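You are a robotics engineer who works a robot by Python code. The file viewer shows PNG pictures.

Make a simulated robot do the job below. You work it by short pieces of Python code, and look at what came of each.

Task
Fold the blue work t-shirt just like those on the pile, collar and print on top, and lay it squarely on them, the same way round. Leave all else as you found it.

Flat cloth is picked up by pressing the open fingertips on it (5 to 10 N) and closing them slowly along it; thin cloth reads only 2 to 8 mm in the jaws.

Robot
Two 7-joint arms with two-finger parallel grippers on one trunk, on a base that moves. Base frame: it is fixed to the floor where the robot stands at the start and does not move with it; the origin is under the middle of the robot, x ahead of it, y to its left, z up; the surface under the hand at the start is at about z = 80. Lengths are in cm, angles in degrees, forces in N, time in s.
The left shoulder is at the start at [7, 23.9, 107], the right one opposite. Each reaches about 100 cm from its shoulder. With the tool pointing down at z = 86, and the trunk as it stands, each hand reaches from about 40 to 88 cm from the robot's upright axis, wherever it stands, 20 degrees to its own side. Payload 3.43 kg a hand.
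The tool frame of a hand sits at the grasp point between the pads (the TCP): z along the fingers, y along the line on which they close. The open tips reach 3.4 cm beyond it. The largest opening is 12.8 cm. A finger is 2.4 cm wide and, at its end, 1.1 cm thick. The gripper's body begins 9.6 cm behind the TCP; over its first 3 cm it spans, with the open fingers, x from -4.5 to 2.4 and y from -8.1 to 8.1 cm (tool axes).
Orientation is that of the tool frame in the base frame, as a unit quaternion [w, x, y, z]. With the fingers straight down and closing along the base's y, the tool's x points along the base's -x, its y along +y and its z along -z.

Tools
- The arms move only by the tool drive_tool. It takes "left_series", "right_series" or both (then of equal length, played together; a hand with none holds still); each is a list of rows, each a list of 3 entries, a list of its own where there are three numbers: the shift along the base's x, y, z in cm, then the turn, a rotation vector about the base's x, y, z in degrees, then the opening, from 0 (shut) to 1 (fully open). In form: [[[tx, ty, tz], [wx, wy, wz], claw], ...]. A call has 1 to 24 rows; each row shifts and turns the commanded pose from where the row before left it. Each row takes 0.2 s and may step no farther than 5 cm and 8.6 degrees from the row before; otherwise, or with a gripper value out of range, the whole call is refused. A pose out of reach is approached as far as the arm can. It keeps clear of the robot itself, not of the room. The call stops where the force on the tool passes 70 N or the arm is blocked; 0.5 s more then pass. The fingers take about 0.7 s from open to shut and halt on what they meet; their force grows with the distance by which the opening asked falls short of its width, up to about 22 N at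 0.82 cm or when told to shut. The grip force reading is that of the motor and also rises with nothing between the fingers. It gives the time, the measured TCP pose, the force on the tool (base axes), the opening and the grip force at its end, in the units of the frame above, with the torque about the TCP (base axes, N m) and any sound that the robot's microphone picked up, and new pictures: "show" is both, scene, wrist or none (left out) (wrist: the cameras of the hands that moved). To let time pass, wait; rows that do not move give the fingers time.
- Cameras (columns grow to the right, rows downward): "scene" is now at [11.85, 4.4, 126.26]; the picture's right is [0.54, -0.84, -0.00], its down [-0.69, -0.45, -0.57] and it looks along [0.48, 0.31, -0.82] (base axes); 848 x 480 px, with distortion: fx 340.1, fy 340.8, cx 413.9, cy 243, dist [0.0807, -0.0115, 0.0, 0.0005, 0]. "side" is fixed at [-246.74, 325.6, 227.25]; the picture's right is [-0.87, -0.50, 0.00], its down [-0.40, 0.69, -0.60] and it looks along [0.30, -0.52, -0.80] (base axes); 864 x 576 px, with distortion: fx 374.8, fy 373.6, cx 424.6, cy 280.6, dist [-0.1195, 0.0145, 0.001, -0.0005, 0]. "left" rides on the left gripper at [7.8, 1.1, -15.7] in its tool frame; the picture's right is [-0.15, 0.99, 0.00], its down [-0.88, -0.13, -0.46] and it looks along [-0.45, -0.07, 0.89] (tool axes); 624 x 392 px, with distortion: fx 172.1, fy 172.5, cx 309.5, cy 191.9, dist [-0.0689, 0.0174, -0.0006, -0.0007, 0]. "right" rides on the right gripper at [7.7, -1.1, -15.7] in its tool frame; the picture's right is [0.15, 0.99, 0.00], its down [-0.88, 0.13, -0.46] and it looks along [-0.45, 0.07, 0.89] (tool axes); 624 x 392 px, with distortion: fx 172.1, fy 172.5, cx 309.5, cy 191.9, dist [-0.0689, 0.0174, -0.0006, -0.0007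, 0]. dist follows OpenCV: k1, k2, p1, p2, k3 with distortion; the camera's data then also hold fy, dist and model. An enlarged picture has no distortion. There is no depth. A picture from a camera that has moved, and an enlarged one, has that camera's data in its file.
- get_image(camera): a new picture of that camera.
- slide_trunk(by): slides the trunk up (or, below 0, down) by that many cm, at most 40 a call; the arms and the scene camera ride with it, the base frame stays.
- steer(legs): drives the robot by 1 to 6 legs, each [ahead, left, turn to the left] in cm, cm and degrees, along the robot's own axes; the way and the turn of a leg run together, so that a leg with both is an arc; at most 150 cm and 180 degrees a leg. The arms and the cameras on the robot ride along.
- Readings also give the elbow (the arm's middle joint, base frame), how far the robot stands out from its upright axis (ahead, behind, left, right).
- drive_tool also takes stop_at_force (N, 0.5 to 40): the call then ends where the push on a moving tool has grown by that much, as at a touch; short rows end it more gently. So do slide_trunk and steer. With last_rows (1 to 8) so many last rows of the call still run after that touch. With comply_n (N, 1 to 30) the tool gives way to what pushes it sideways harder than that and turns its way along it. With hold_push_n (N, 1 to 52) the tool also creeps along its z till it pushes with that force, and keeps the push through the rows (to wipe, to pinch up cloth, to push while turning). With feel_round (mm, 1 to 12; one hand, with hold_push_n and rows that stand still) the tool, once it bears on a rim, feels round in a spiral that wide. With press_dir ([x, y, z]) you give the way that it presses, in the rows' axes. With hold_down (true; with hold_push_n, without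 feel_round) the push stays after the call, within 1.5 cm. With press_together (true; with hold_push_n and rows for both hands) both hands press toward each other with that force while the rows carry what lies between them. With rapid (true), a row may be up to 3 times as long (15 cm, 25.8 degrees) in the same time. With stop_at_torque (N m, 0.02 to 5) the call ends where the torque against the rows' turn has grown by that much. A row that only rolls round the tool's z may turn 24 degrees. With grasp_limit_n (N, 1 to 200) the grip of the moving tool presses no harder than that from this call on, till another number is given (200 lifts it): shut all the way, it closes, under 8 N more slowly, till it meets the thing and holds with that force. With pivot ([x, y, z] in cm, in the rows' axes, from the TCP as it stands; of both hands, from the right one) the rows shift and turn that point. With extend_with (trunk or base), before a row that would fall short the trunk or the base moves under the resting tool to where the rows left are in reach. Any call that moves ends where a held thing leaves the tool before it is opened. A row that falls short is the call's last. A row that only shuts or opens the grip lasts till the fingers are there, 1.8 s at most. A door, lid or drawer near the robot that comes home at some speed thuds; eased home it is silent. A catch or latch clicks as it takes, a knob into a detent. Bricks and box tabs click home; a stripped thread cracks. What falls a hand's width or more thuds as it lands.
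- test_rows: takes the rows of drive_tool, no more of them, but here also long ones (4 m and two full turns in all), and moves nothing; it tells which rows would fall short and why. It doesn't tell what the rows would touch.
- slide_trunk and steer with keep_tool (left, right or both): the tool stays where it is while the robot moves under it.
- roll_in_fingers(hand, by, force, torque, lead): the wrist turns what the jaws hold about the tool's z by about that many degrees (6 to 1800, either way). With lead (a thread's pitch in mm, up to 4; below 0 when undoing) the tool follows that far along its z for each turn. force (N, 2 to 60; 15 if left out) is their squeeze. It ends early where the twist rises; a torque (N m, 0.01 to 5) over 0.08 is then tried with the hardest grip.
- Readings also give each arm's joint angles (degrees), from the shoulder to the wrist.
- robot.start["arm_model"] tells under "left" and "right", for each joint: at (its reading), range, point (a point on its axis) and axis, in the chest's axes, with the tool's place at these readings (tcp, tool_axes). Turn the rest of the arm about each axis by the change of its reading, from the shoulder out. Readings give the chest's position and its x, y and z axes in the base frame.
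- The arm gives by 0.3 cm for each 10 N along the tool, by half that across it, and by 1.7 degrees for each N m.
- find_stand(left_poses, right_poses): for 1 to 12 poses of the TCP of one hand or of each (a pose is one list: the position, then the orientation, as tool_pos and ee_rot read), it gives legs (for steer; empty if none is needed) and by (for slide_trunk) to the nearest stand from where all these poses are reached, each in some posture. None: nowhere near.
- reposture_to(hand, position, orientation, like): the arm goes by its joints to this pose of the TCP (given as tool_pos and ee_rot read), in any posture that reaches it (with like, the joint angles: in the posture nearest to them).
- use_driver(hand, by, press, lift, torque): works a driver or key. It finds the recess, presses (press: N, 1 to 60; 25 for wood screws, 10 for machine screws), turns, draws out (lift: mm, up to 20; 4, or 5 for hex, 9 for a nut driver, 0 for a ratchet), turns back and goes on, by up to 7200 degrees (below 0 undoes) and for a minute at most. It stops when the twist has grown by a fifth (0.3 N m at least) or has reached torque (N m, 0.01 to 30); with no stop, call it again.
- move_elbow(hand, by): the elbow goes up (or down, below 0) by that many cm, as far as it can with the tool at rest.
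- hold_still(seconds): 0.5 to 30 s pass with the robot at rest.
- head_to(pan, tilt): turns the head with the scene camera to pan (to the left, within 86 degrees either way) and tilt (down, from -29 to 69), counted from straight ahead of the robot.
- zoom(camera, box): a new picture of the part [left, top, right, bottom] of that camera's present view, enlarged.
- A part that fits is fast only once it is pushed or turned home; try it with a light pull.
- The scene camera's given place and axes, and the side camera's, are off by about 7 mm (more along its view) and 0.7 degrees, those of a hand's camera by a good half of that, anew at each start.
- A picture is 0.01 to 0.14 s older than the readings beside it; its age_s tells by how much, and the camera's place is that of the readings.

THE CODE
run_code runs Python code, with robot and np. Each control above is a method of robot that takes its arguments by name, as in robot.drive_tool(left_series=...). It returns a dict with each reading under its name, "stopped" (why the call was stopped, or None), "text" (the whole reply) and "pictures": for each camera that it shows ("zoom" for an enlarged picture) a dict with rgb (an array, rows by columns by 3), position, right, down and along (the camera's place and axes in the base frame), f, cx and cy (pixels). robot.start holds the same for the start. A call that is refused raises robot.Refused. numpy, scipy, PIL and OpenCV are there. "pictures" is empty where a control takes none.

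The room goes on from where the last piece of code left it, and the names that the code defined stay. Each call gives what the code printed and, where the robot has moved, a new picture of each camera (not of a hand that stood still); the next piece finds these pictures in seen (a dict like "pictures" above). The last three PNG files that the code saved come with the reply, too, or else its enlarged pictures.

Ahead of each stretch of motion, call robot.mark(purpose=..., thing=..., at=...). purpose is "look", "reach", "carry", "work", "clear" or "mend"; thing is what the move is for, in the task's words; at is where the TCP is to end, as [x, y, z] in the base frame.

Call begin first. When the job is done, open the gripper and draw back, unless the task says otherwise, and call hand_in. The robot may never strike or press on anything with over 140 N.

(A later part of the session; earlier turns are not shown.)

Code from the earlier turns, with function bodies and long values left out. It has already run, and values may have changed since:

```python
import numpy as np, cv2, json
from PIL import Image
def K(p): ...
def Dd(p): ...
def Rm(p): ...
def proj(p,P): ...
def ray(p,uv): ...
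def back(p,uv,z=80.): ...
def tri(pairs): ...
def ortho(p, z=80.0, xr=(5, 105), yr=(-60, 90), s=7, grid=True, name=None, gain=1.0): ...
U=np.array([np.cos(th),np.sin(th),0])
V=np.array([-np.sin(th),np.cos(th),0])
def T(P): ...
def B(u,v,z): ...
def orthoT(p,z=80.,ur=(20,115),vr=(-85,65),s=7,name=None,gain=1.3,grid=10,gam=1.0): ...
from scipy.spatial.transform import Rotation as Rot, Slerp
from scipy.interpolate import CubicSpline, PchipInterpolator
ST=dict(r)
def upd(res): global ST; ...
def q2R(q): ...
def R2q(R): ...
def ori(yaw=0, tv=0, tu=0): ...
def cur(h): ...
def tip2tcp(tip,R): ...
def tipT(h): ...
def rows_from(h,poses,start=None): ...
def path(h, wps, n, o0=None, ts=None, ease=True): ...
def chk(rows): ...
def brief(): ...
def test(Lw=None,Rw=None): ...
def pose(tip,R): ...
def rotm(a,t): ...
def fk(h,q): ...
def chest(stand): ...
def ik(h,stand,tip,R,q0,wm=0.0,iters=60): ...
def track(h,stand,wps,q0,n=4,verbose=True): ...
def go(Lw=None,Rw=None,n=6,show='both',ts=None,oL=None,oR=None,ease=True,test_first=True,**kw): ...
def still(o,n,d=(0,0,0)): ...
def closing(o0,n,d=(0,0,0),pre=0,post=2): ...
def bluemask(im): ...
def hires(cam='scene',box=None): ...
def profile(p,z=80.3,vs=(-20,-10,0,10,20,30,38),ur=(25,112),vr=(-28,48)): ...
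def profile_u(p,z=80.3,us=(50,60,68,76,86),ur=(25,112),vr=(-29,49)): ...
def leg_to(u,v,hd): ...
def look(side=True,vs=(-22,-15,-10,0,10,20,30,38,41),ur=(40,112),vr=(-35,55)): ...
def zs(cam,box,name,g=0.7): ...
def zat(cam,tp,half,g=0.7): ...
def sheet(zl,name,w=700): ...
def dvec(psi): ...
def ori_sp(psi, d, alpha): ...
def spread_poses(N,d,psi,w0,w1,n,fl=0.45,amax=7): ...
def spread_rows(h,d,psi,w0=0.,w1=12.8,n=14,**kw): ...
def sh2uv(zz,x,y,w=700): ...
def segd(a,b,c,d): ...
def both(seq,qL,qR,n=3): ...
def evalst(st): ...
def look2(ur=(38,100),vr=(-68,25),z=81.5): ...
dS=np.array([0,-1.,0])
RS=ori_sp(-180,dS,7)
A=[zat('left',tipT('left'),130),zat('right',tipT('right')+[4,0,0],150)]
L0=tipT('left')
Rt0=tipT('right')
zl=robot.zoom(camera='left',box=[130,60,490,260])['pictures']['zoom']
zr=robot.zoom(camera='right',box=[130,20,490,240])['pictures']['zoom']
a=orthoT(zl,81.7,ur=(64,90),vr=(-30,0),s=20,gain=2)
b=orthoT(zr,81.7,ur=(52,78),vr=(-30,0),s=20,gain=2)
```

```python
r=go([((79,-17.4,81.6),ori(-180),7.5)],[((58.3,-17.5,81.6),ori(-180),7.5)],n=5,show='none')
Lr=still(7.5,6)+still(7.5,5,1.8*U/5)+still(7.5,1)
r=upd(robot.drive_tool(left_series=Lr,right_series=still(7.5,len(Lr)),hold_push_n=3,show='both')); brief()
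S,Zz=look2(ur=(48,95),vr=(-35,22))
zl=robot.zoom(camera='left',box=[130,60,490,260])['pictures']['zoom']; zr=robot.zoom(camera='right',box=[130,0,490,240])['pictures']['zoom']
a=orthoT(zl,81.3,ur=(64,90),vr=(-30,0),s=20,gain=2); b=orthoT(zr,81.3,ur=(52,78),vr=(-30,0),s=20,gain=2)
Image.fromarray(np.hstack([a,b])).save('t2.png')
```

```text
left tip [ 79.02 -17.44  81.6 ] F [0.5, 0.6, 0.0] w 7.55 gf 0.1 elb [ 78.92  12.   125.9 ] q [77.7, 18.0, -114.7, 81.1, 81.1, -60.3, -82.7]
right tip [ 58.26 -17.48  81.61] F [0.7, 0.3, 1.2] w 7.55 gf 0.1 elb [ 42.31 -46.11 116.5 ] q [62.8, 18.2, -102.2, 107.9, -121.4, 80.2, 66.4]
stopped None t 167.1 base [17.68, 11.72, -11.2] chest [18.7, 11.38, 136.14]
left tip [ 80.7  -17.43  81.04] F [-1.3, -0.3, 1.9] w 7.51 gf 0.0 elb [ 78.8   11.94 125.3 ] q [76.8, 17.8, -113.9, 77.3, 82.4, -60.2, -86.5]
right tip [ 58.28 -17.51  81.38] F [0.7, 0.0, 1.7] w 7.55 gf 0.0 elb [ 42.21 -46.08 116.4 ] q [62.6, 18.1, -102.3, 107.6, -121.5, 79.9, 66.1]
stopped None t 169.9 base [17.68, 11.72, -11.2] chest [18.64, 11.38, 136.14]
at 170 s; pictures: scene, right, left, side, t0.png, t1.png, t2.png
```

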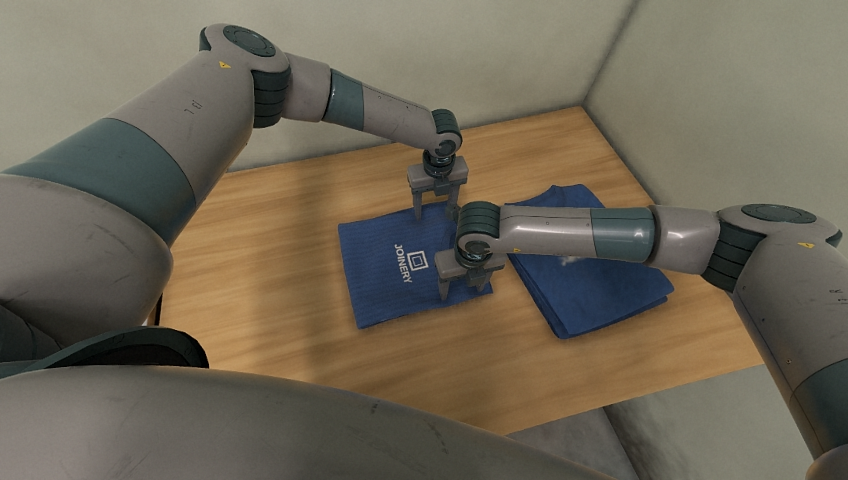

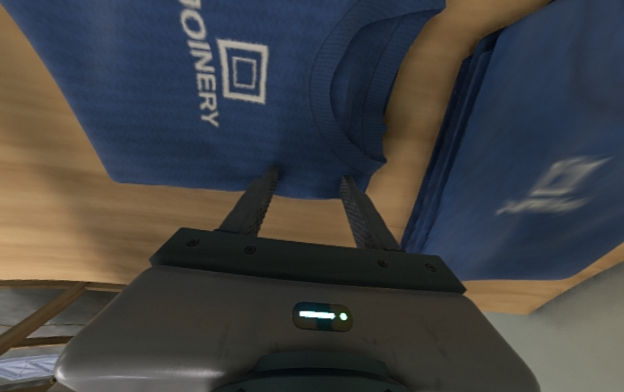

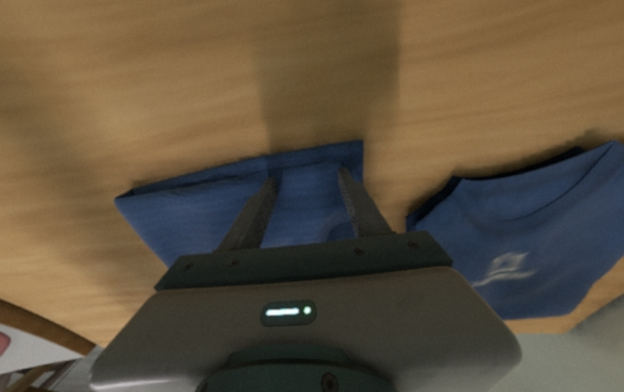

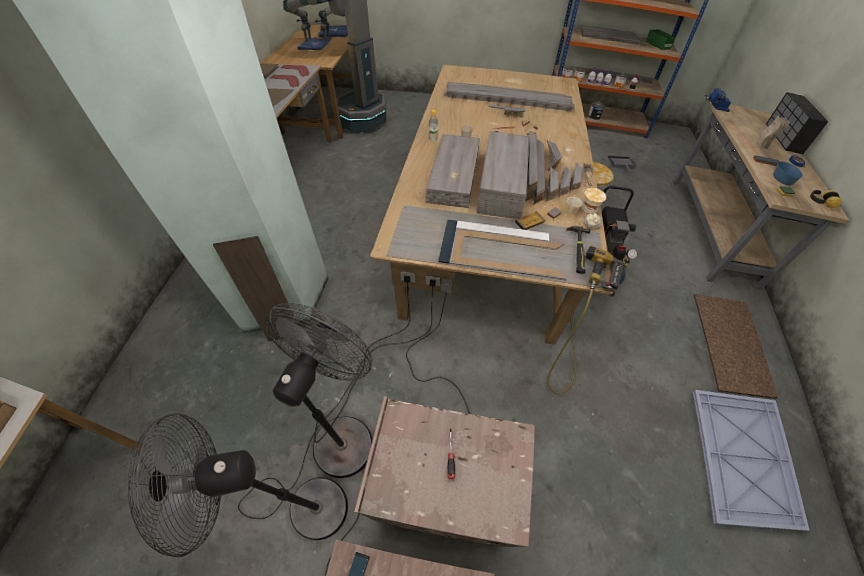

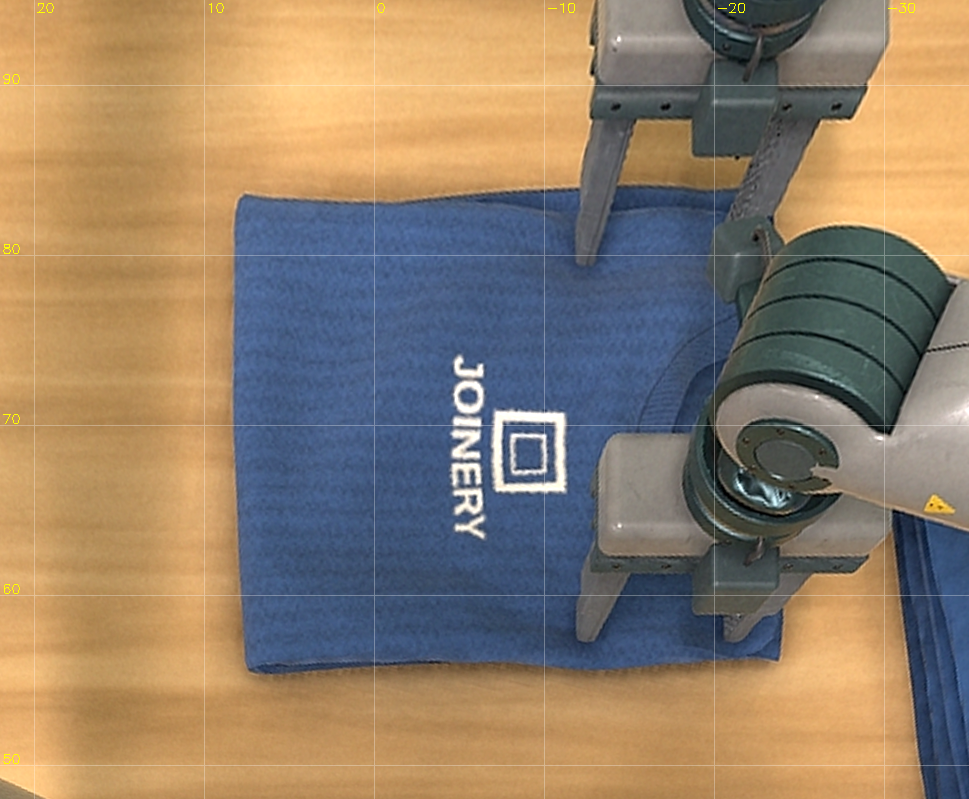

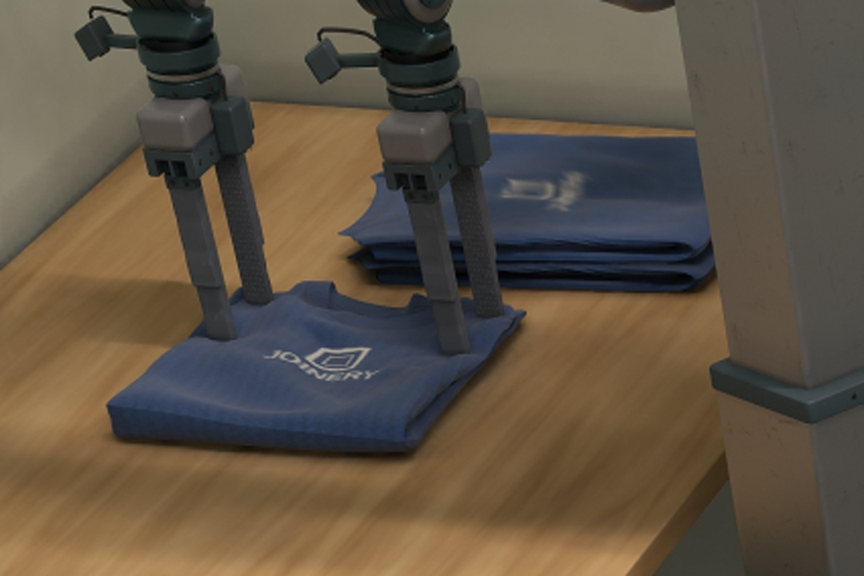

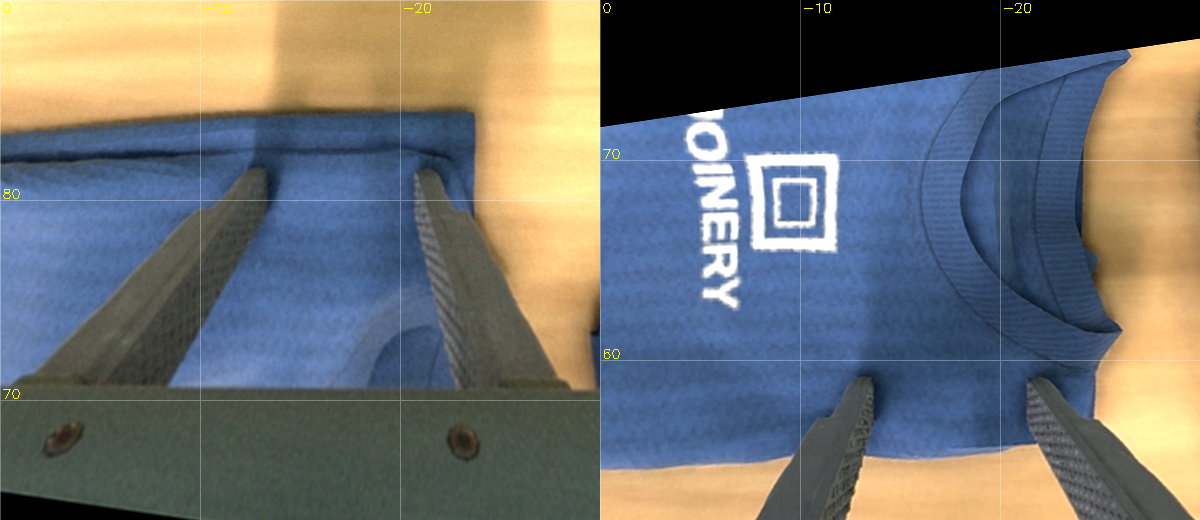

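```python
r=upd(robot.drive_tool(left_series=still(7.5,4),right_series=still(7.5,4),hold_push_n=8,show='none')); brief()
r=upd(robot.drive_tool(left_series=closing(7.5,15,3.4*V,pre=1,post=3),right_series=closing(7.5,15,3.4*V,pre=1,post=3),hold_push_n=8,show='both')); brief()
S,Zz=look2(ur=(48,95),vr=(-35,22))
A=[zat('left',tipT('left'),90),zat('right',tipT('right')+[3,0,0],110)]
sheet(A,'t2.png')
```

```text
left tip [ 80.72 -17.45  80.82] F [-2.4, -0.7, 6.9] w 7.51 gf 0.0 elb [ 78.67  11.87 125.1 ] q [76.5, 17.6, -113.8, 76.7, 82.4, -60.1, -86.9]
right tip [ 58.27 -17.55  81.07] F [0.5, 0.2, 4.6] w 7.55 gf 0.1 elb [ 42.13 -46.05 116.2 ] q [62.4, 18.2, -102.4, 107.1, -121.7, 79.6, 65.8]
stopped None t 171.0 base [17.68, 11.72, -11.2] chest [18.56, 11.39, 136.15]
left tip [ 80.73 -14.23  80.96] F [0.0, -3.6, 8.4] w 1.41 gf 17.7 elb [ 79.55  15.16 125.6 ] q [76.8, 22.2, -114.2, 82.3, 80.2, -59.4, -85.3]
right tip [ 58.46 -14.18  81.19] F [3.0, -2.1, 8.1] w 1.18 gf 21.9 elb [ 43.67 -43.61 115.3 ] q [61.3, 14.4, -102.2, 106.8, -123.0, 81.4, 69.0]
stopped None t 174.9 base [17.68, 11.72, -11.2] chest [18.57, 11.35, 136.14]
at 175 s; pictures: scene, right, left, side, t0.png, t1.png, t2.png
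```

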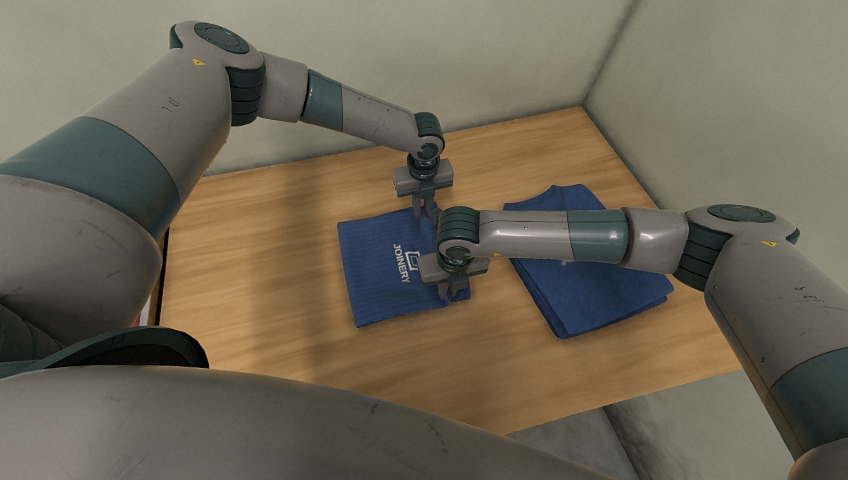

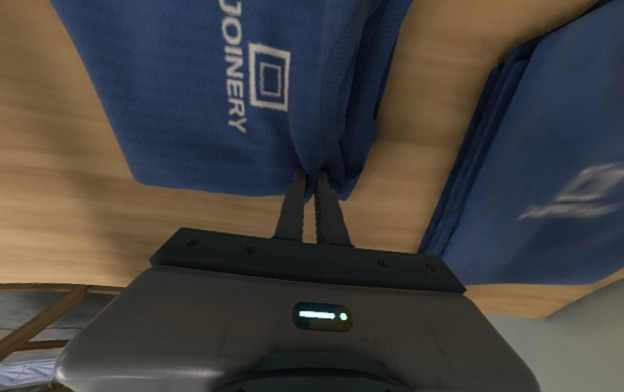

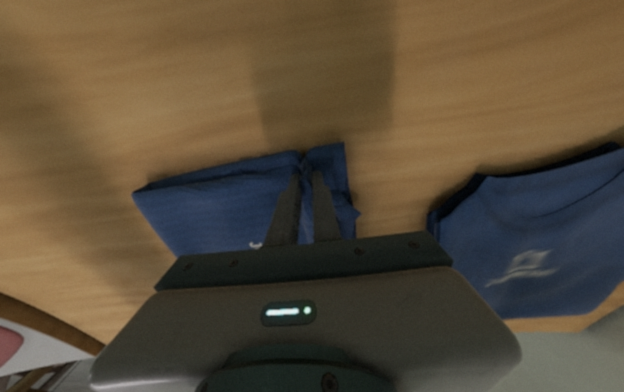

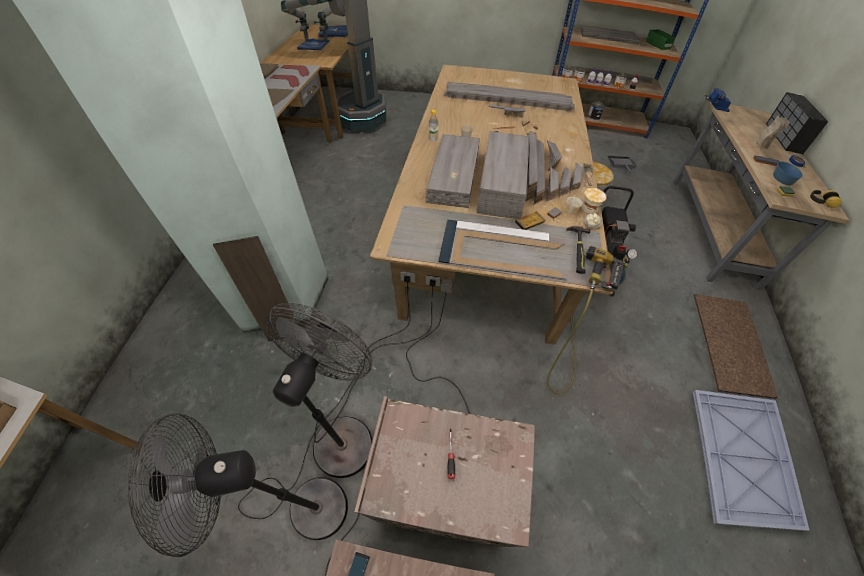

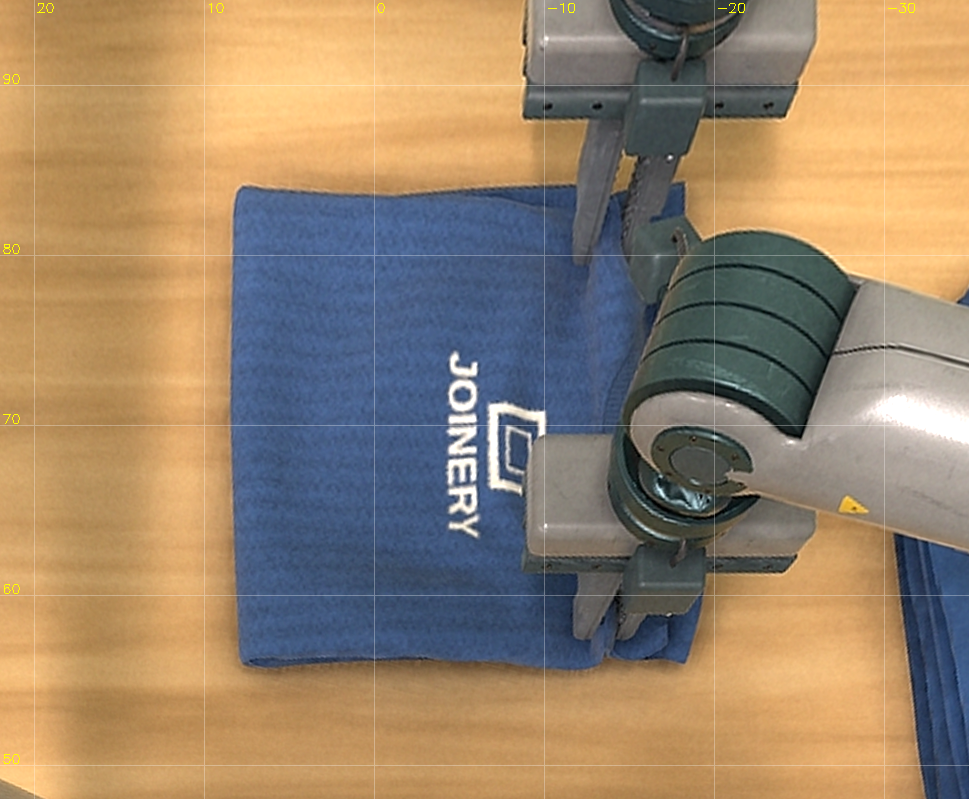

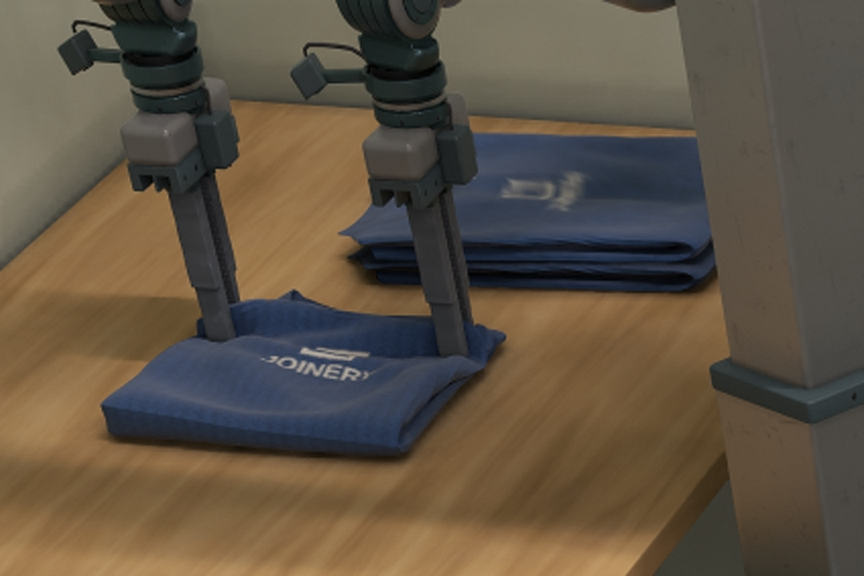

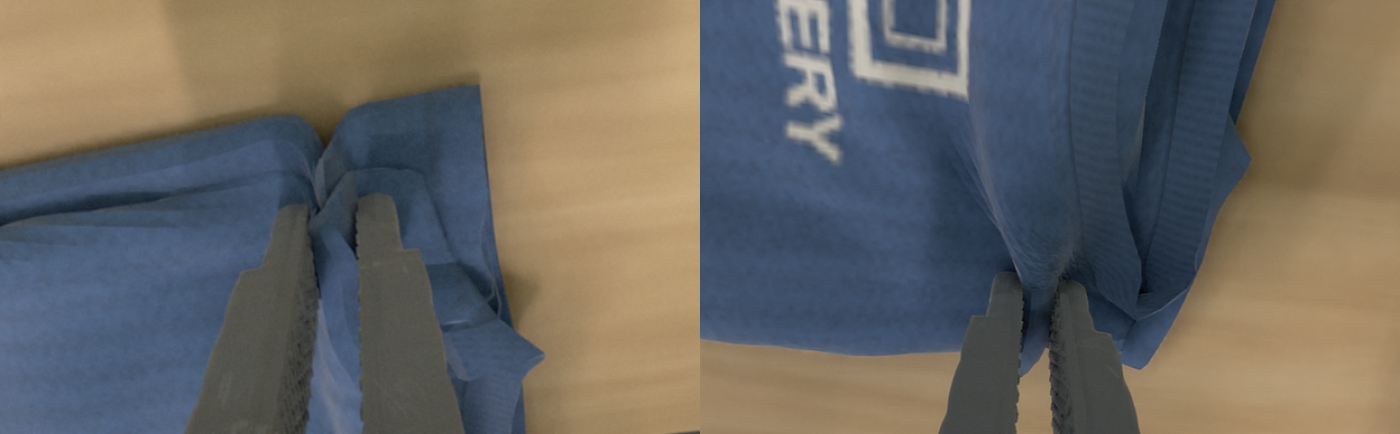

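```python
HW=11.14
def pair(mid,ang,tilt=0.):
    # ang: direction of the collar in the table frame (0 = away from the robot)
    b=np.array([-np.sin(np.radians(ang)),np.cos(np.radians(ang)),0]); R=ori(ang-90)
    if tilt: R=Rot.from_rotvec(np.radians(tilt)*B(b[0],b[1],0))*R
    return np.array(mid)+HW*b,np.array(mid)-HW*b,R
def midpose():
    l=tipT('left'); r_=tipT('right'); d=l-r_
    return (l+r_)/2,np.degrees(np.arctan2(-d[0],d[1]))
def carry_rows(wps,n,ts=None,o=0.,t0=0.):
    m,a=midpose(); X=np.array([np.r_[m,a,t0]]+[np.r_[w[0],w[1],w[2] if len(w)>2 else 0] for w in wps])
    if ts is None:
        d=np.linalg.norm(np.diff(X[:,:3],axis=0),axis=1)+0.25*abs(np.diff(X[:,3])); ts=np.r_[0,np.cumsum(d)]/d.sum()
    else: ts=np.r_[0,ts]
    s=np.arange(1,n+1)/n; s=np.clip(0.4*s+0.6*(0.5-0.5*np.cos(np.pi*s)),0,1)
    Y=PchipInterpolator(ts,X)(s); Lp=[];Rp=[]
    for y in Y:
        l,r_,R=pair(y[:3],y[3],y[4]); Lp.append((tip2tcp(B(*l),R),R,o)); Rp.append((tip2tcp(B(*r_),R),R,o))
    return rows_from('left',Lp),rows_from('right',Rp)
def carry(wps,n,ts=None,show='both',**kw):
    Lr,Rr=carry_rows(wps,n,ts); t=robot.test_rows(left_series=Lr,right_series=Rr)
    if 'short' in t['text']: print(t['text']); raise RuntimeError('short')
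    res=upd(robot.drive_tool(left_series=Lr,right_series=Rr,show=show,**kw)); brief(); return res
print(midpose())
ANG=7.7; av=np.array([np.cos(np.radians(ANG)),np.sin(np.radians(ANG)),0]); F0=np.array([45.4,-48.4,0])
def on(s,z): return F0+s*av+[0,0,z]
Lr,Rr=carry_rows([((69.5,-12,88),-90),((68,-9,107),-85),((56,-26,109),-42),(on(-2,108),ANG),(on(12,94),ANG),(on(25,84),ANG)],24)
print(robot.test_rows(left_series=Lr,right_series=Rr)['text'])
robot.mark(purpose='carry',thing='folded blue t-shirt, onto the pile',at=list(tip2tcp(B(65.6,-34.4,84),ori(-82))))
r=carry([((69.5,-12,88),-90),((68.5,-8.5,99),-88),((66,-10,107.5),-78)],16)
c=robot.zoom(camera='side',box=[290,8,365,58])['pictures']['zoom']; Image.fromarray(c['rgb']).save('t1.png')
A=[zat('left',tipT('left'),110),zat('right',tipT('right')+[3,0,0],110)]
sheet(A,'t2.png')
```

```text
(array([ 69.595, -14.205,  81.075]), np.float64(-90.12863871405739))
every row is in reach
left tip [ 76.99  -7.35 107.1 ] F [-0.6, 0.1, -0.7] w 1.26 gf 14.2 elb [ 81.03  25.32 142.2 ] q [101.4, 36.5, -108.1, 113.0, 93.8, -76.4, -64.6]
right tip [ 55.01 -12.12 107.16] F [1.0, 1.0, -0.7] w 1.11 gf 19.5 elb [ 48.88 -45.03 129.4 ] q [80.5, 12.6, -83.8, 128.2, -94.6, 98.7, 73.9]
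stopped None t 178.6 base [17.68, 11.72, -11.2] chest [18.68, 11.44, 136.03]
at 179 s; pictures: scene, right, left, side, t1.png, t2.png
```

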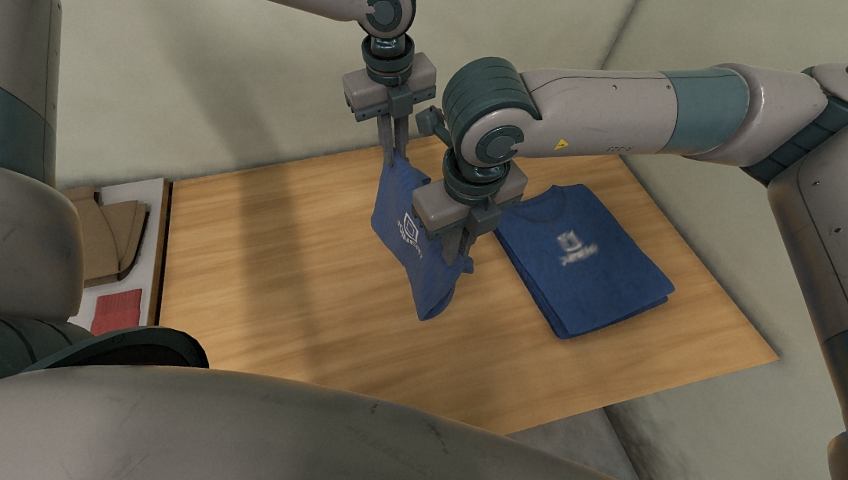

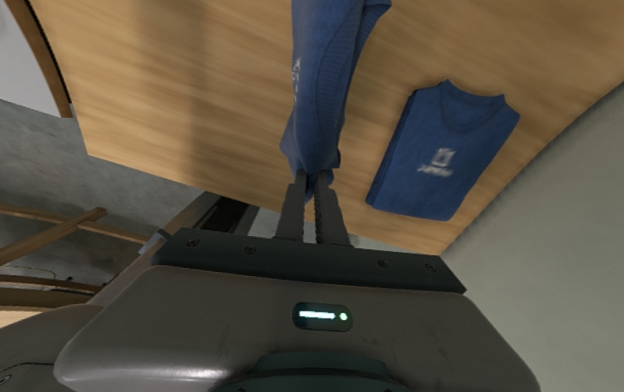

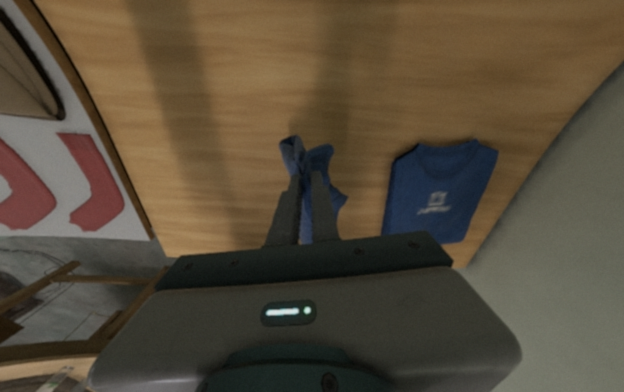

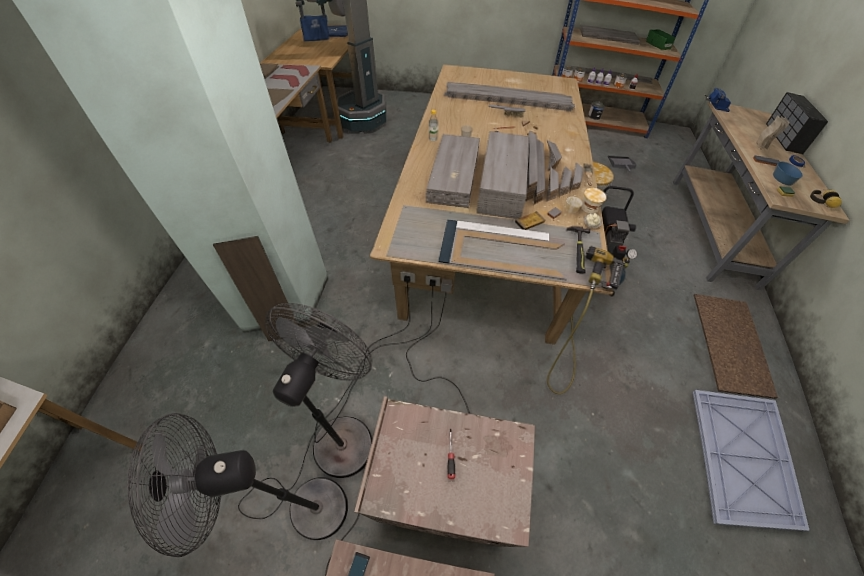

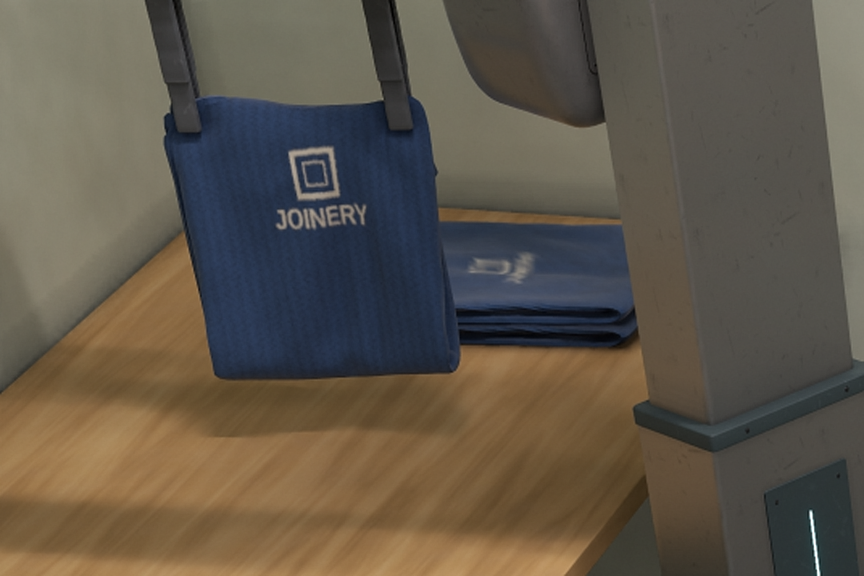

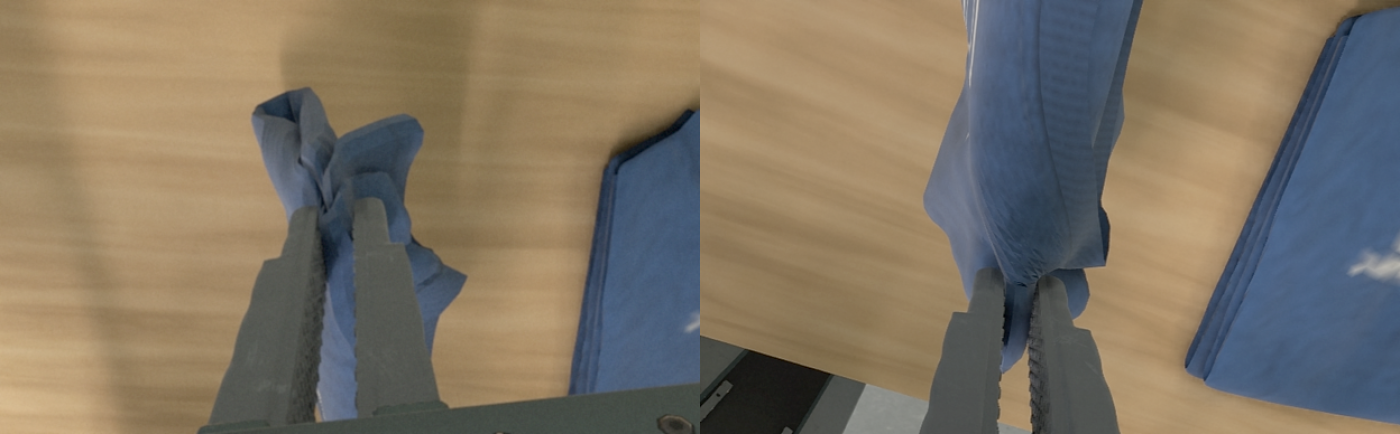

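```python
zl=robot.zoom(camera='left',box=[365,120,515,255])['pictures']['zoom']; zr=robot.zoom(camera='right',box=[350,65,540,235])['pictures']['zoom']; zs_=robot.zoom(camera='scene',box=[480,170,690,350])['pictures']['zoom']
ims=[orthoT(x,83,ur=(38,84),vr=(-66,-26),s=11,gain=1.8) for x in (zl,zr,zs_)]
Image.fromarray(np.hstack(ims)).save('t2.png')
r=carry([((58,-21,108.5),-52),((49.5,-35,108.5),-22)],14,show='none')
print(ST['stands out'])
```

```text
left tip [ 53.63 -24.87 108.42] F [0.6, -0.2, -1.0] w 1.07 gf 22.2 elb [ 74.34   0.46 144.6 ] q [102.3, 1.7, -103.2, 110.8, 97.3, -73.8, 24.1]
right tip [ 45.35 -45.34 108.45] F [0.2, 1.0, 0.2] w 1.07 gf 18.8 elb [ 15.85 -61.97 133.  ] q [79.6, 63.9, -78.1, 129.8, -92.2, 94.7, -32.2]
stopped None t 185.0 base [17.68, 11.72, -11.2] chest [18.58, 11.13, 136.18]
[57.0, 30.0, 30.0, 69.0]
at 185 s; pictures: scene, right, left, side, t2.png
```

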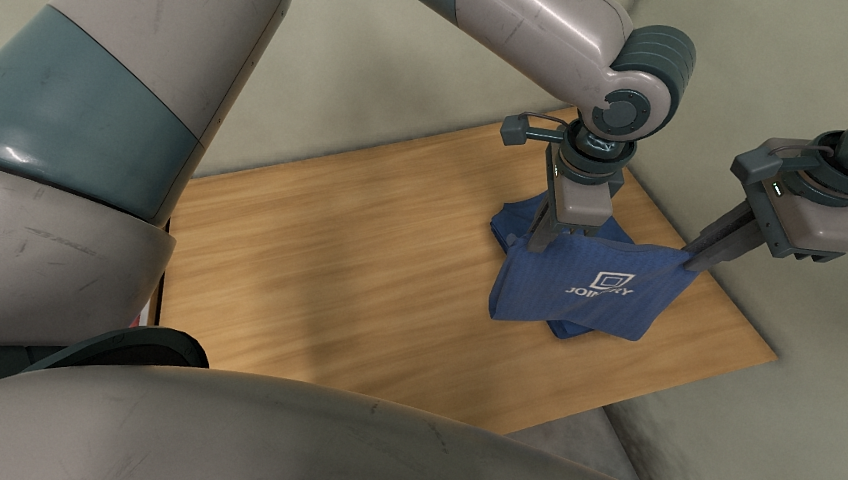

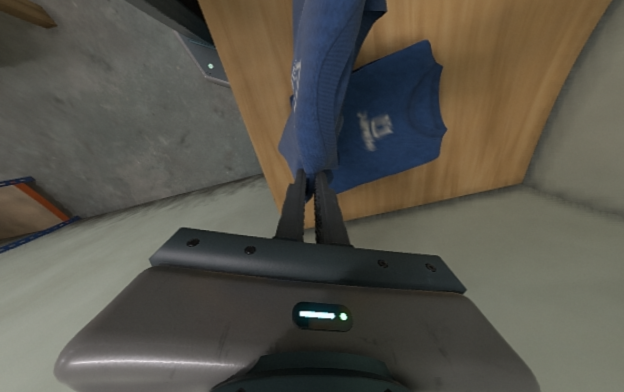

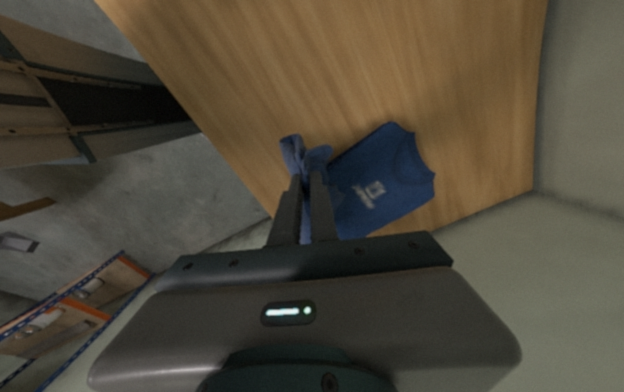

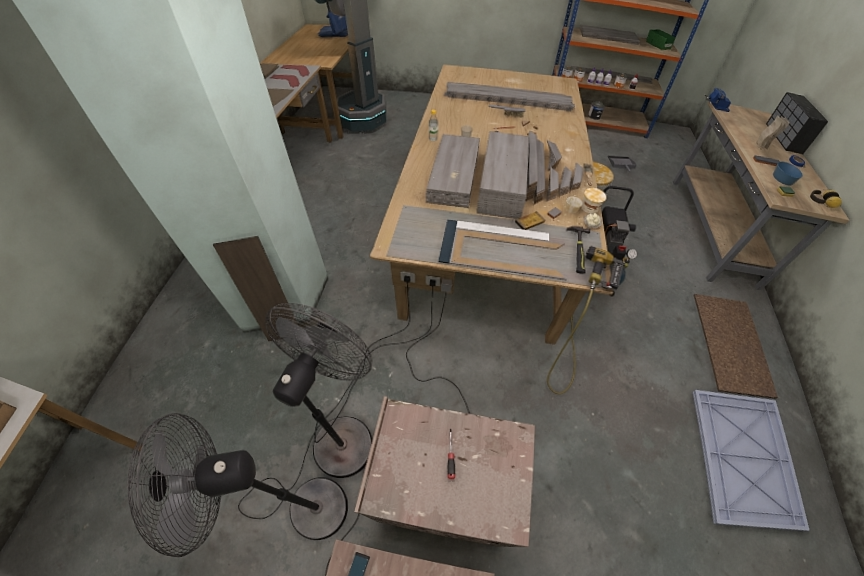

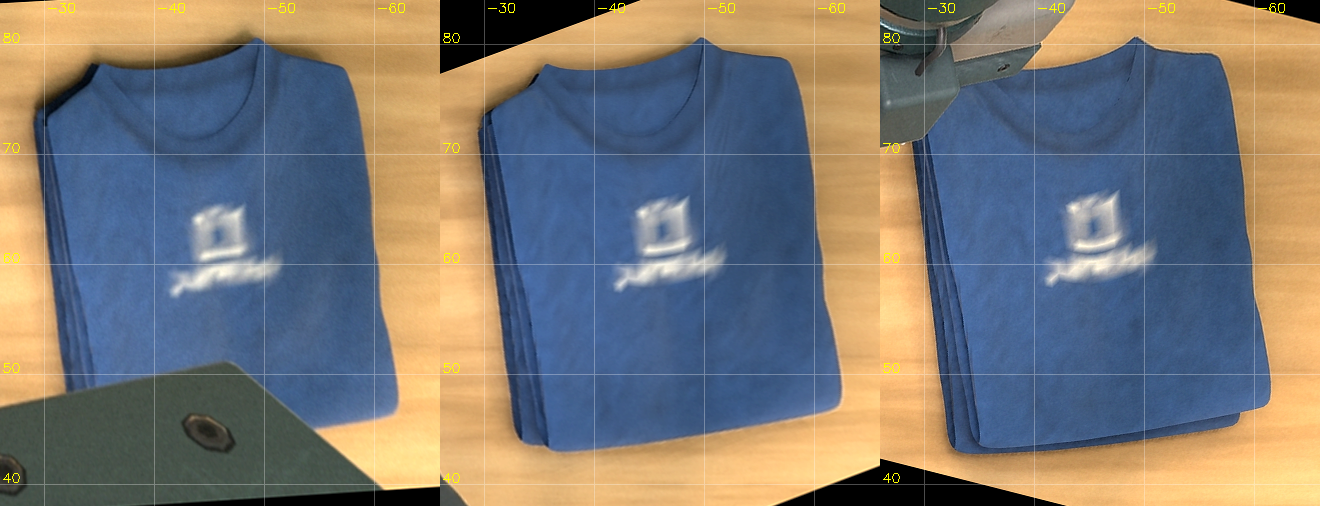

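```python
ANG=8.0; av=np.array([np.cos(np.radians(ANG)),np.sin(np.radians(ANG)),0]); F0=np.array([45.2,-48.5,0])
r=carry([(on(-1.5,108)+[0.5,2.5,0],3),(on(-1,106.8),ANG),(on(2,104),ANG),(on(7,99.5),ANG,-3)],16,ts=[.42,.58,.76,1])
print(ST['stands out'])
S,Zz=look2(ur=(34,88),vr=(-70,-22),z=83)
c=robot.zoom(camera='side',box=[312,10,372,50])['pictures']['zoom']; Image.fromarray(c['rgb']).save('t1.png')
```

```text
left tip [ 50.71 -36.35  99.49] F [0.9, -0.7, -0.6] w 1.04 gf 22.4 elb [ 66.64  -9.73 138.8 ] q [95.3, -15.8, -110.6, 86.9, 94.5, -70.4, 48.6]
right tip [ 53.63 -58.53  99.51] F [-0.8, 1.4, -0.3] w 1.07 gf 18.1 elb [ 18.34 -61.44 129.6 ] q [72.9, 59.8, -80.5, 100.5, -99.8, 83.2, -87.0]
stopped None t 189.4 base [17.68, 11.72, -11.2] chest [18.59, 11.02, 136.18]
[66.0, 30.0, 31.0, 67.0]
at 189 s; pictures: scene, right, left, side, t0.png, t1.png
```

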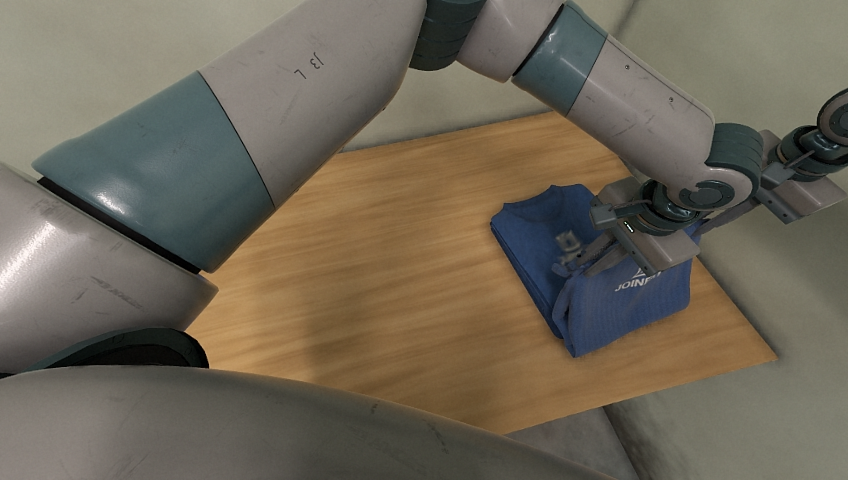

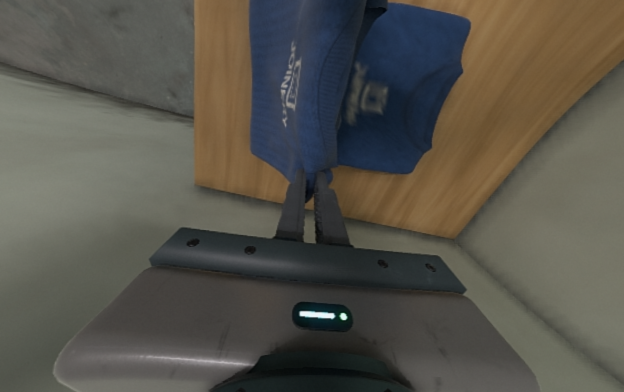

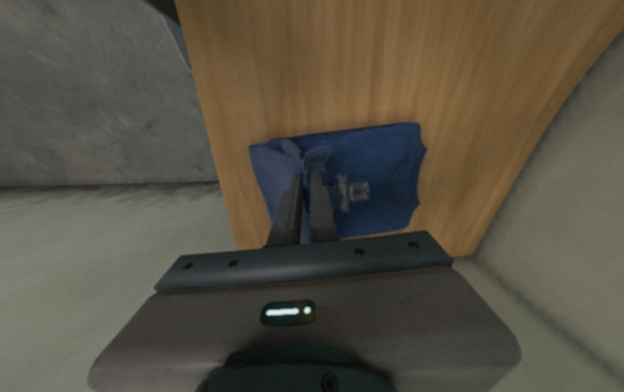

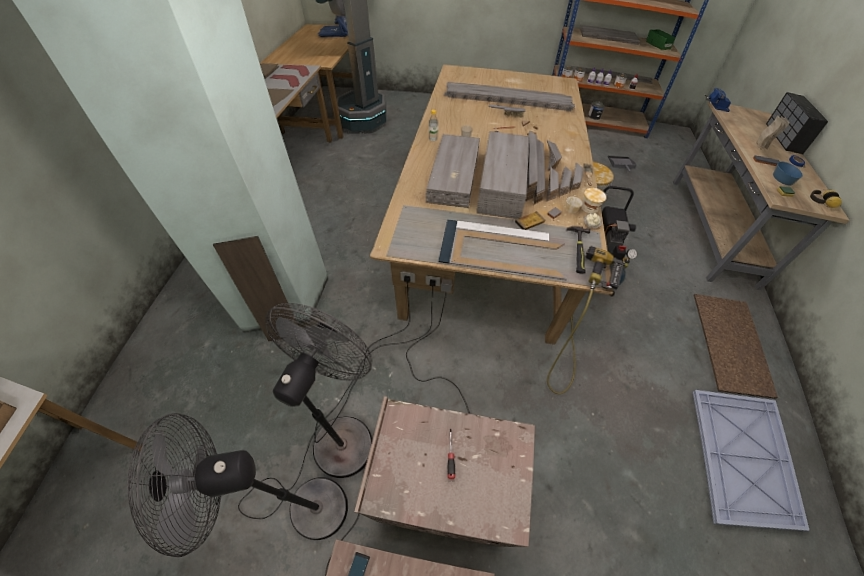

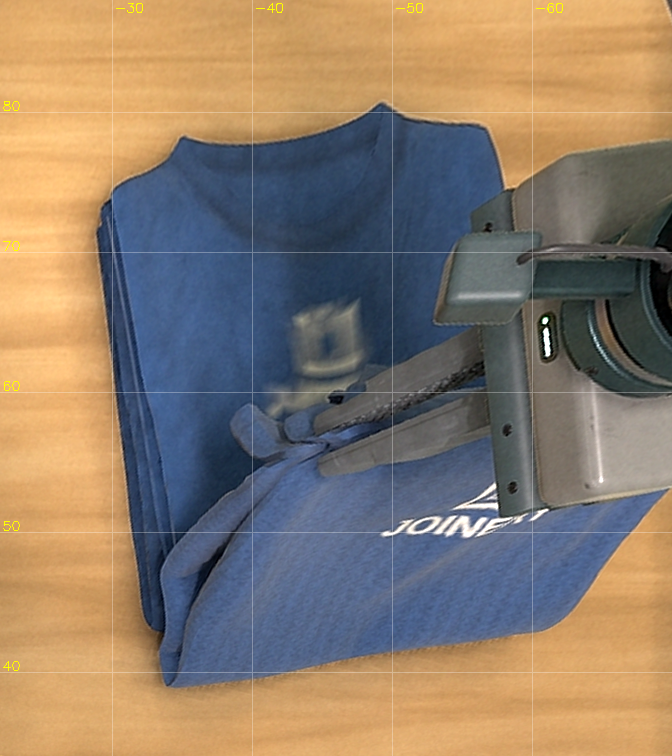

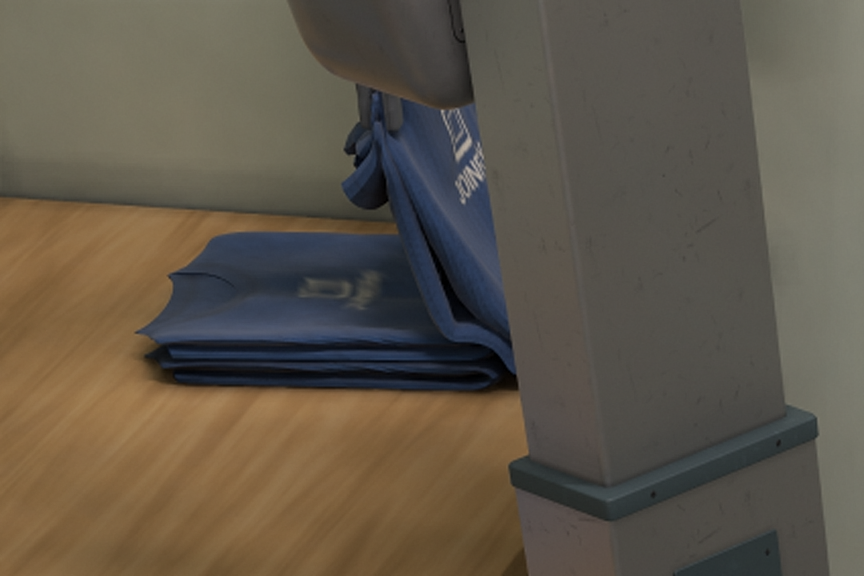

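```python
A=[zat('left',tipT('left')+[1,1,-3],60),zat('right',tipT('right')+[0,9,-2],150),zat('scene',tipT('left')+[1,0,-3],50),zat('side',tipT('left')+[1,0,-3],12)]
sheet(A,'t2.png')
```

```text
at 189 s; pictures: t2.png
```

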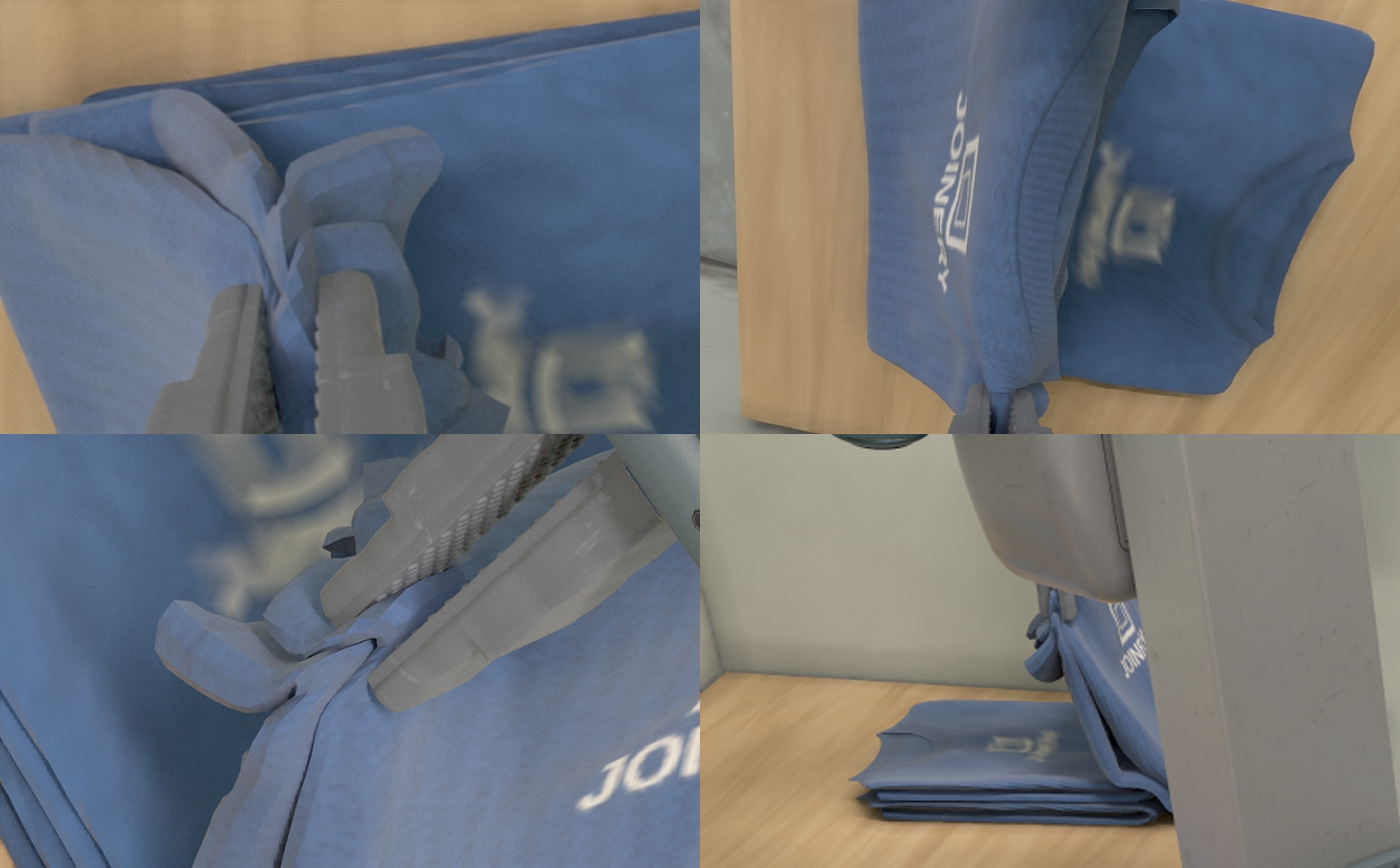

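```python
for tl in (-38,-32,-26,-20):
    Lr,Rr=carry_rows([(on(13,94.5),ANG,tl*.6),(on(18,90.3),ANG,tl)],10,t0=-3); t=robot.test_rows(left_series=Lr,right_series=Rr)
    print(tl,t['text'][:150],chk(Lr))
    if 'short' not in t['text']: break
if 'short' not in t['text']:
    r=upd(robot.drive_tool(left_series=Lr,right_series=Rr,show='both')); brief(); TL=tl
    S,Zz=look2(ur=(34,88),vr=(-70,-22),z=83)
    c=robot.zoom(camera='side',box=[312,14,360,46])['pictures']['zoom']; Image.fromarray(c['rgb']).save('t1.png')
    A=[zat('left',tipT('left')+[1,1,-3],110),zat('right',tipT('right')+[0,4,-2],130)]; sheet(A,'t2.png')
```

```text
-38 every row is in reach (np.float64(1.8), np.float64(4.69))
left tip [ 61.43 -34.95  90.33] F [0.5, 0.0, -1.8] w 0.96 gf 21.5 elb [ 62.24 -11.85 126.6 ] q [77.9, -21.8, -118.0, 76.0, 60.2, -94.8, 53.5]
right tip [ 64.53 -57.02  90.27] F [-0.3, 2.2, -3.1] w 1.04 gf 17.3 elb [ 15.78 -59.95 122.6 ] q [54.7, 59.6, -77.7, 95.1, -109.0, 35.3, -91.1]
stopped None t 192.4 base [17.68, 11.72, -11.2] chest [18.55, 11.01, 136.11]
at 193 s; pictures: scene, right, left, side, t0.png, t1.png, t2.png
```

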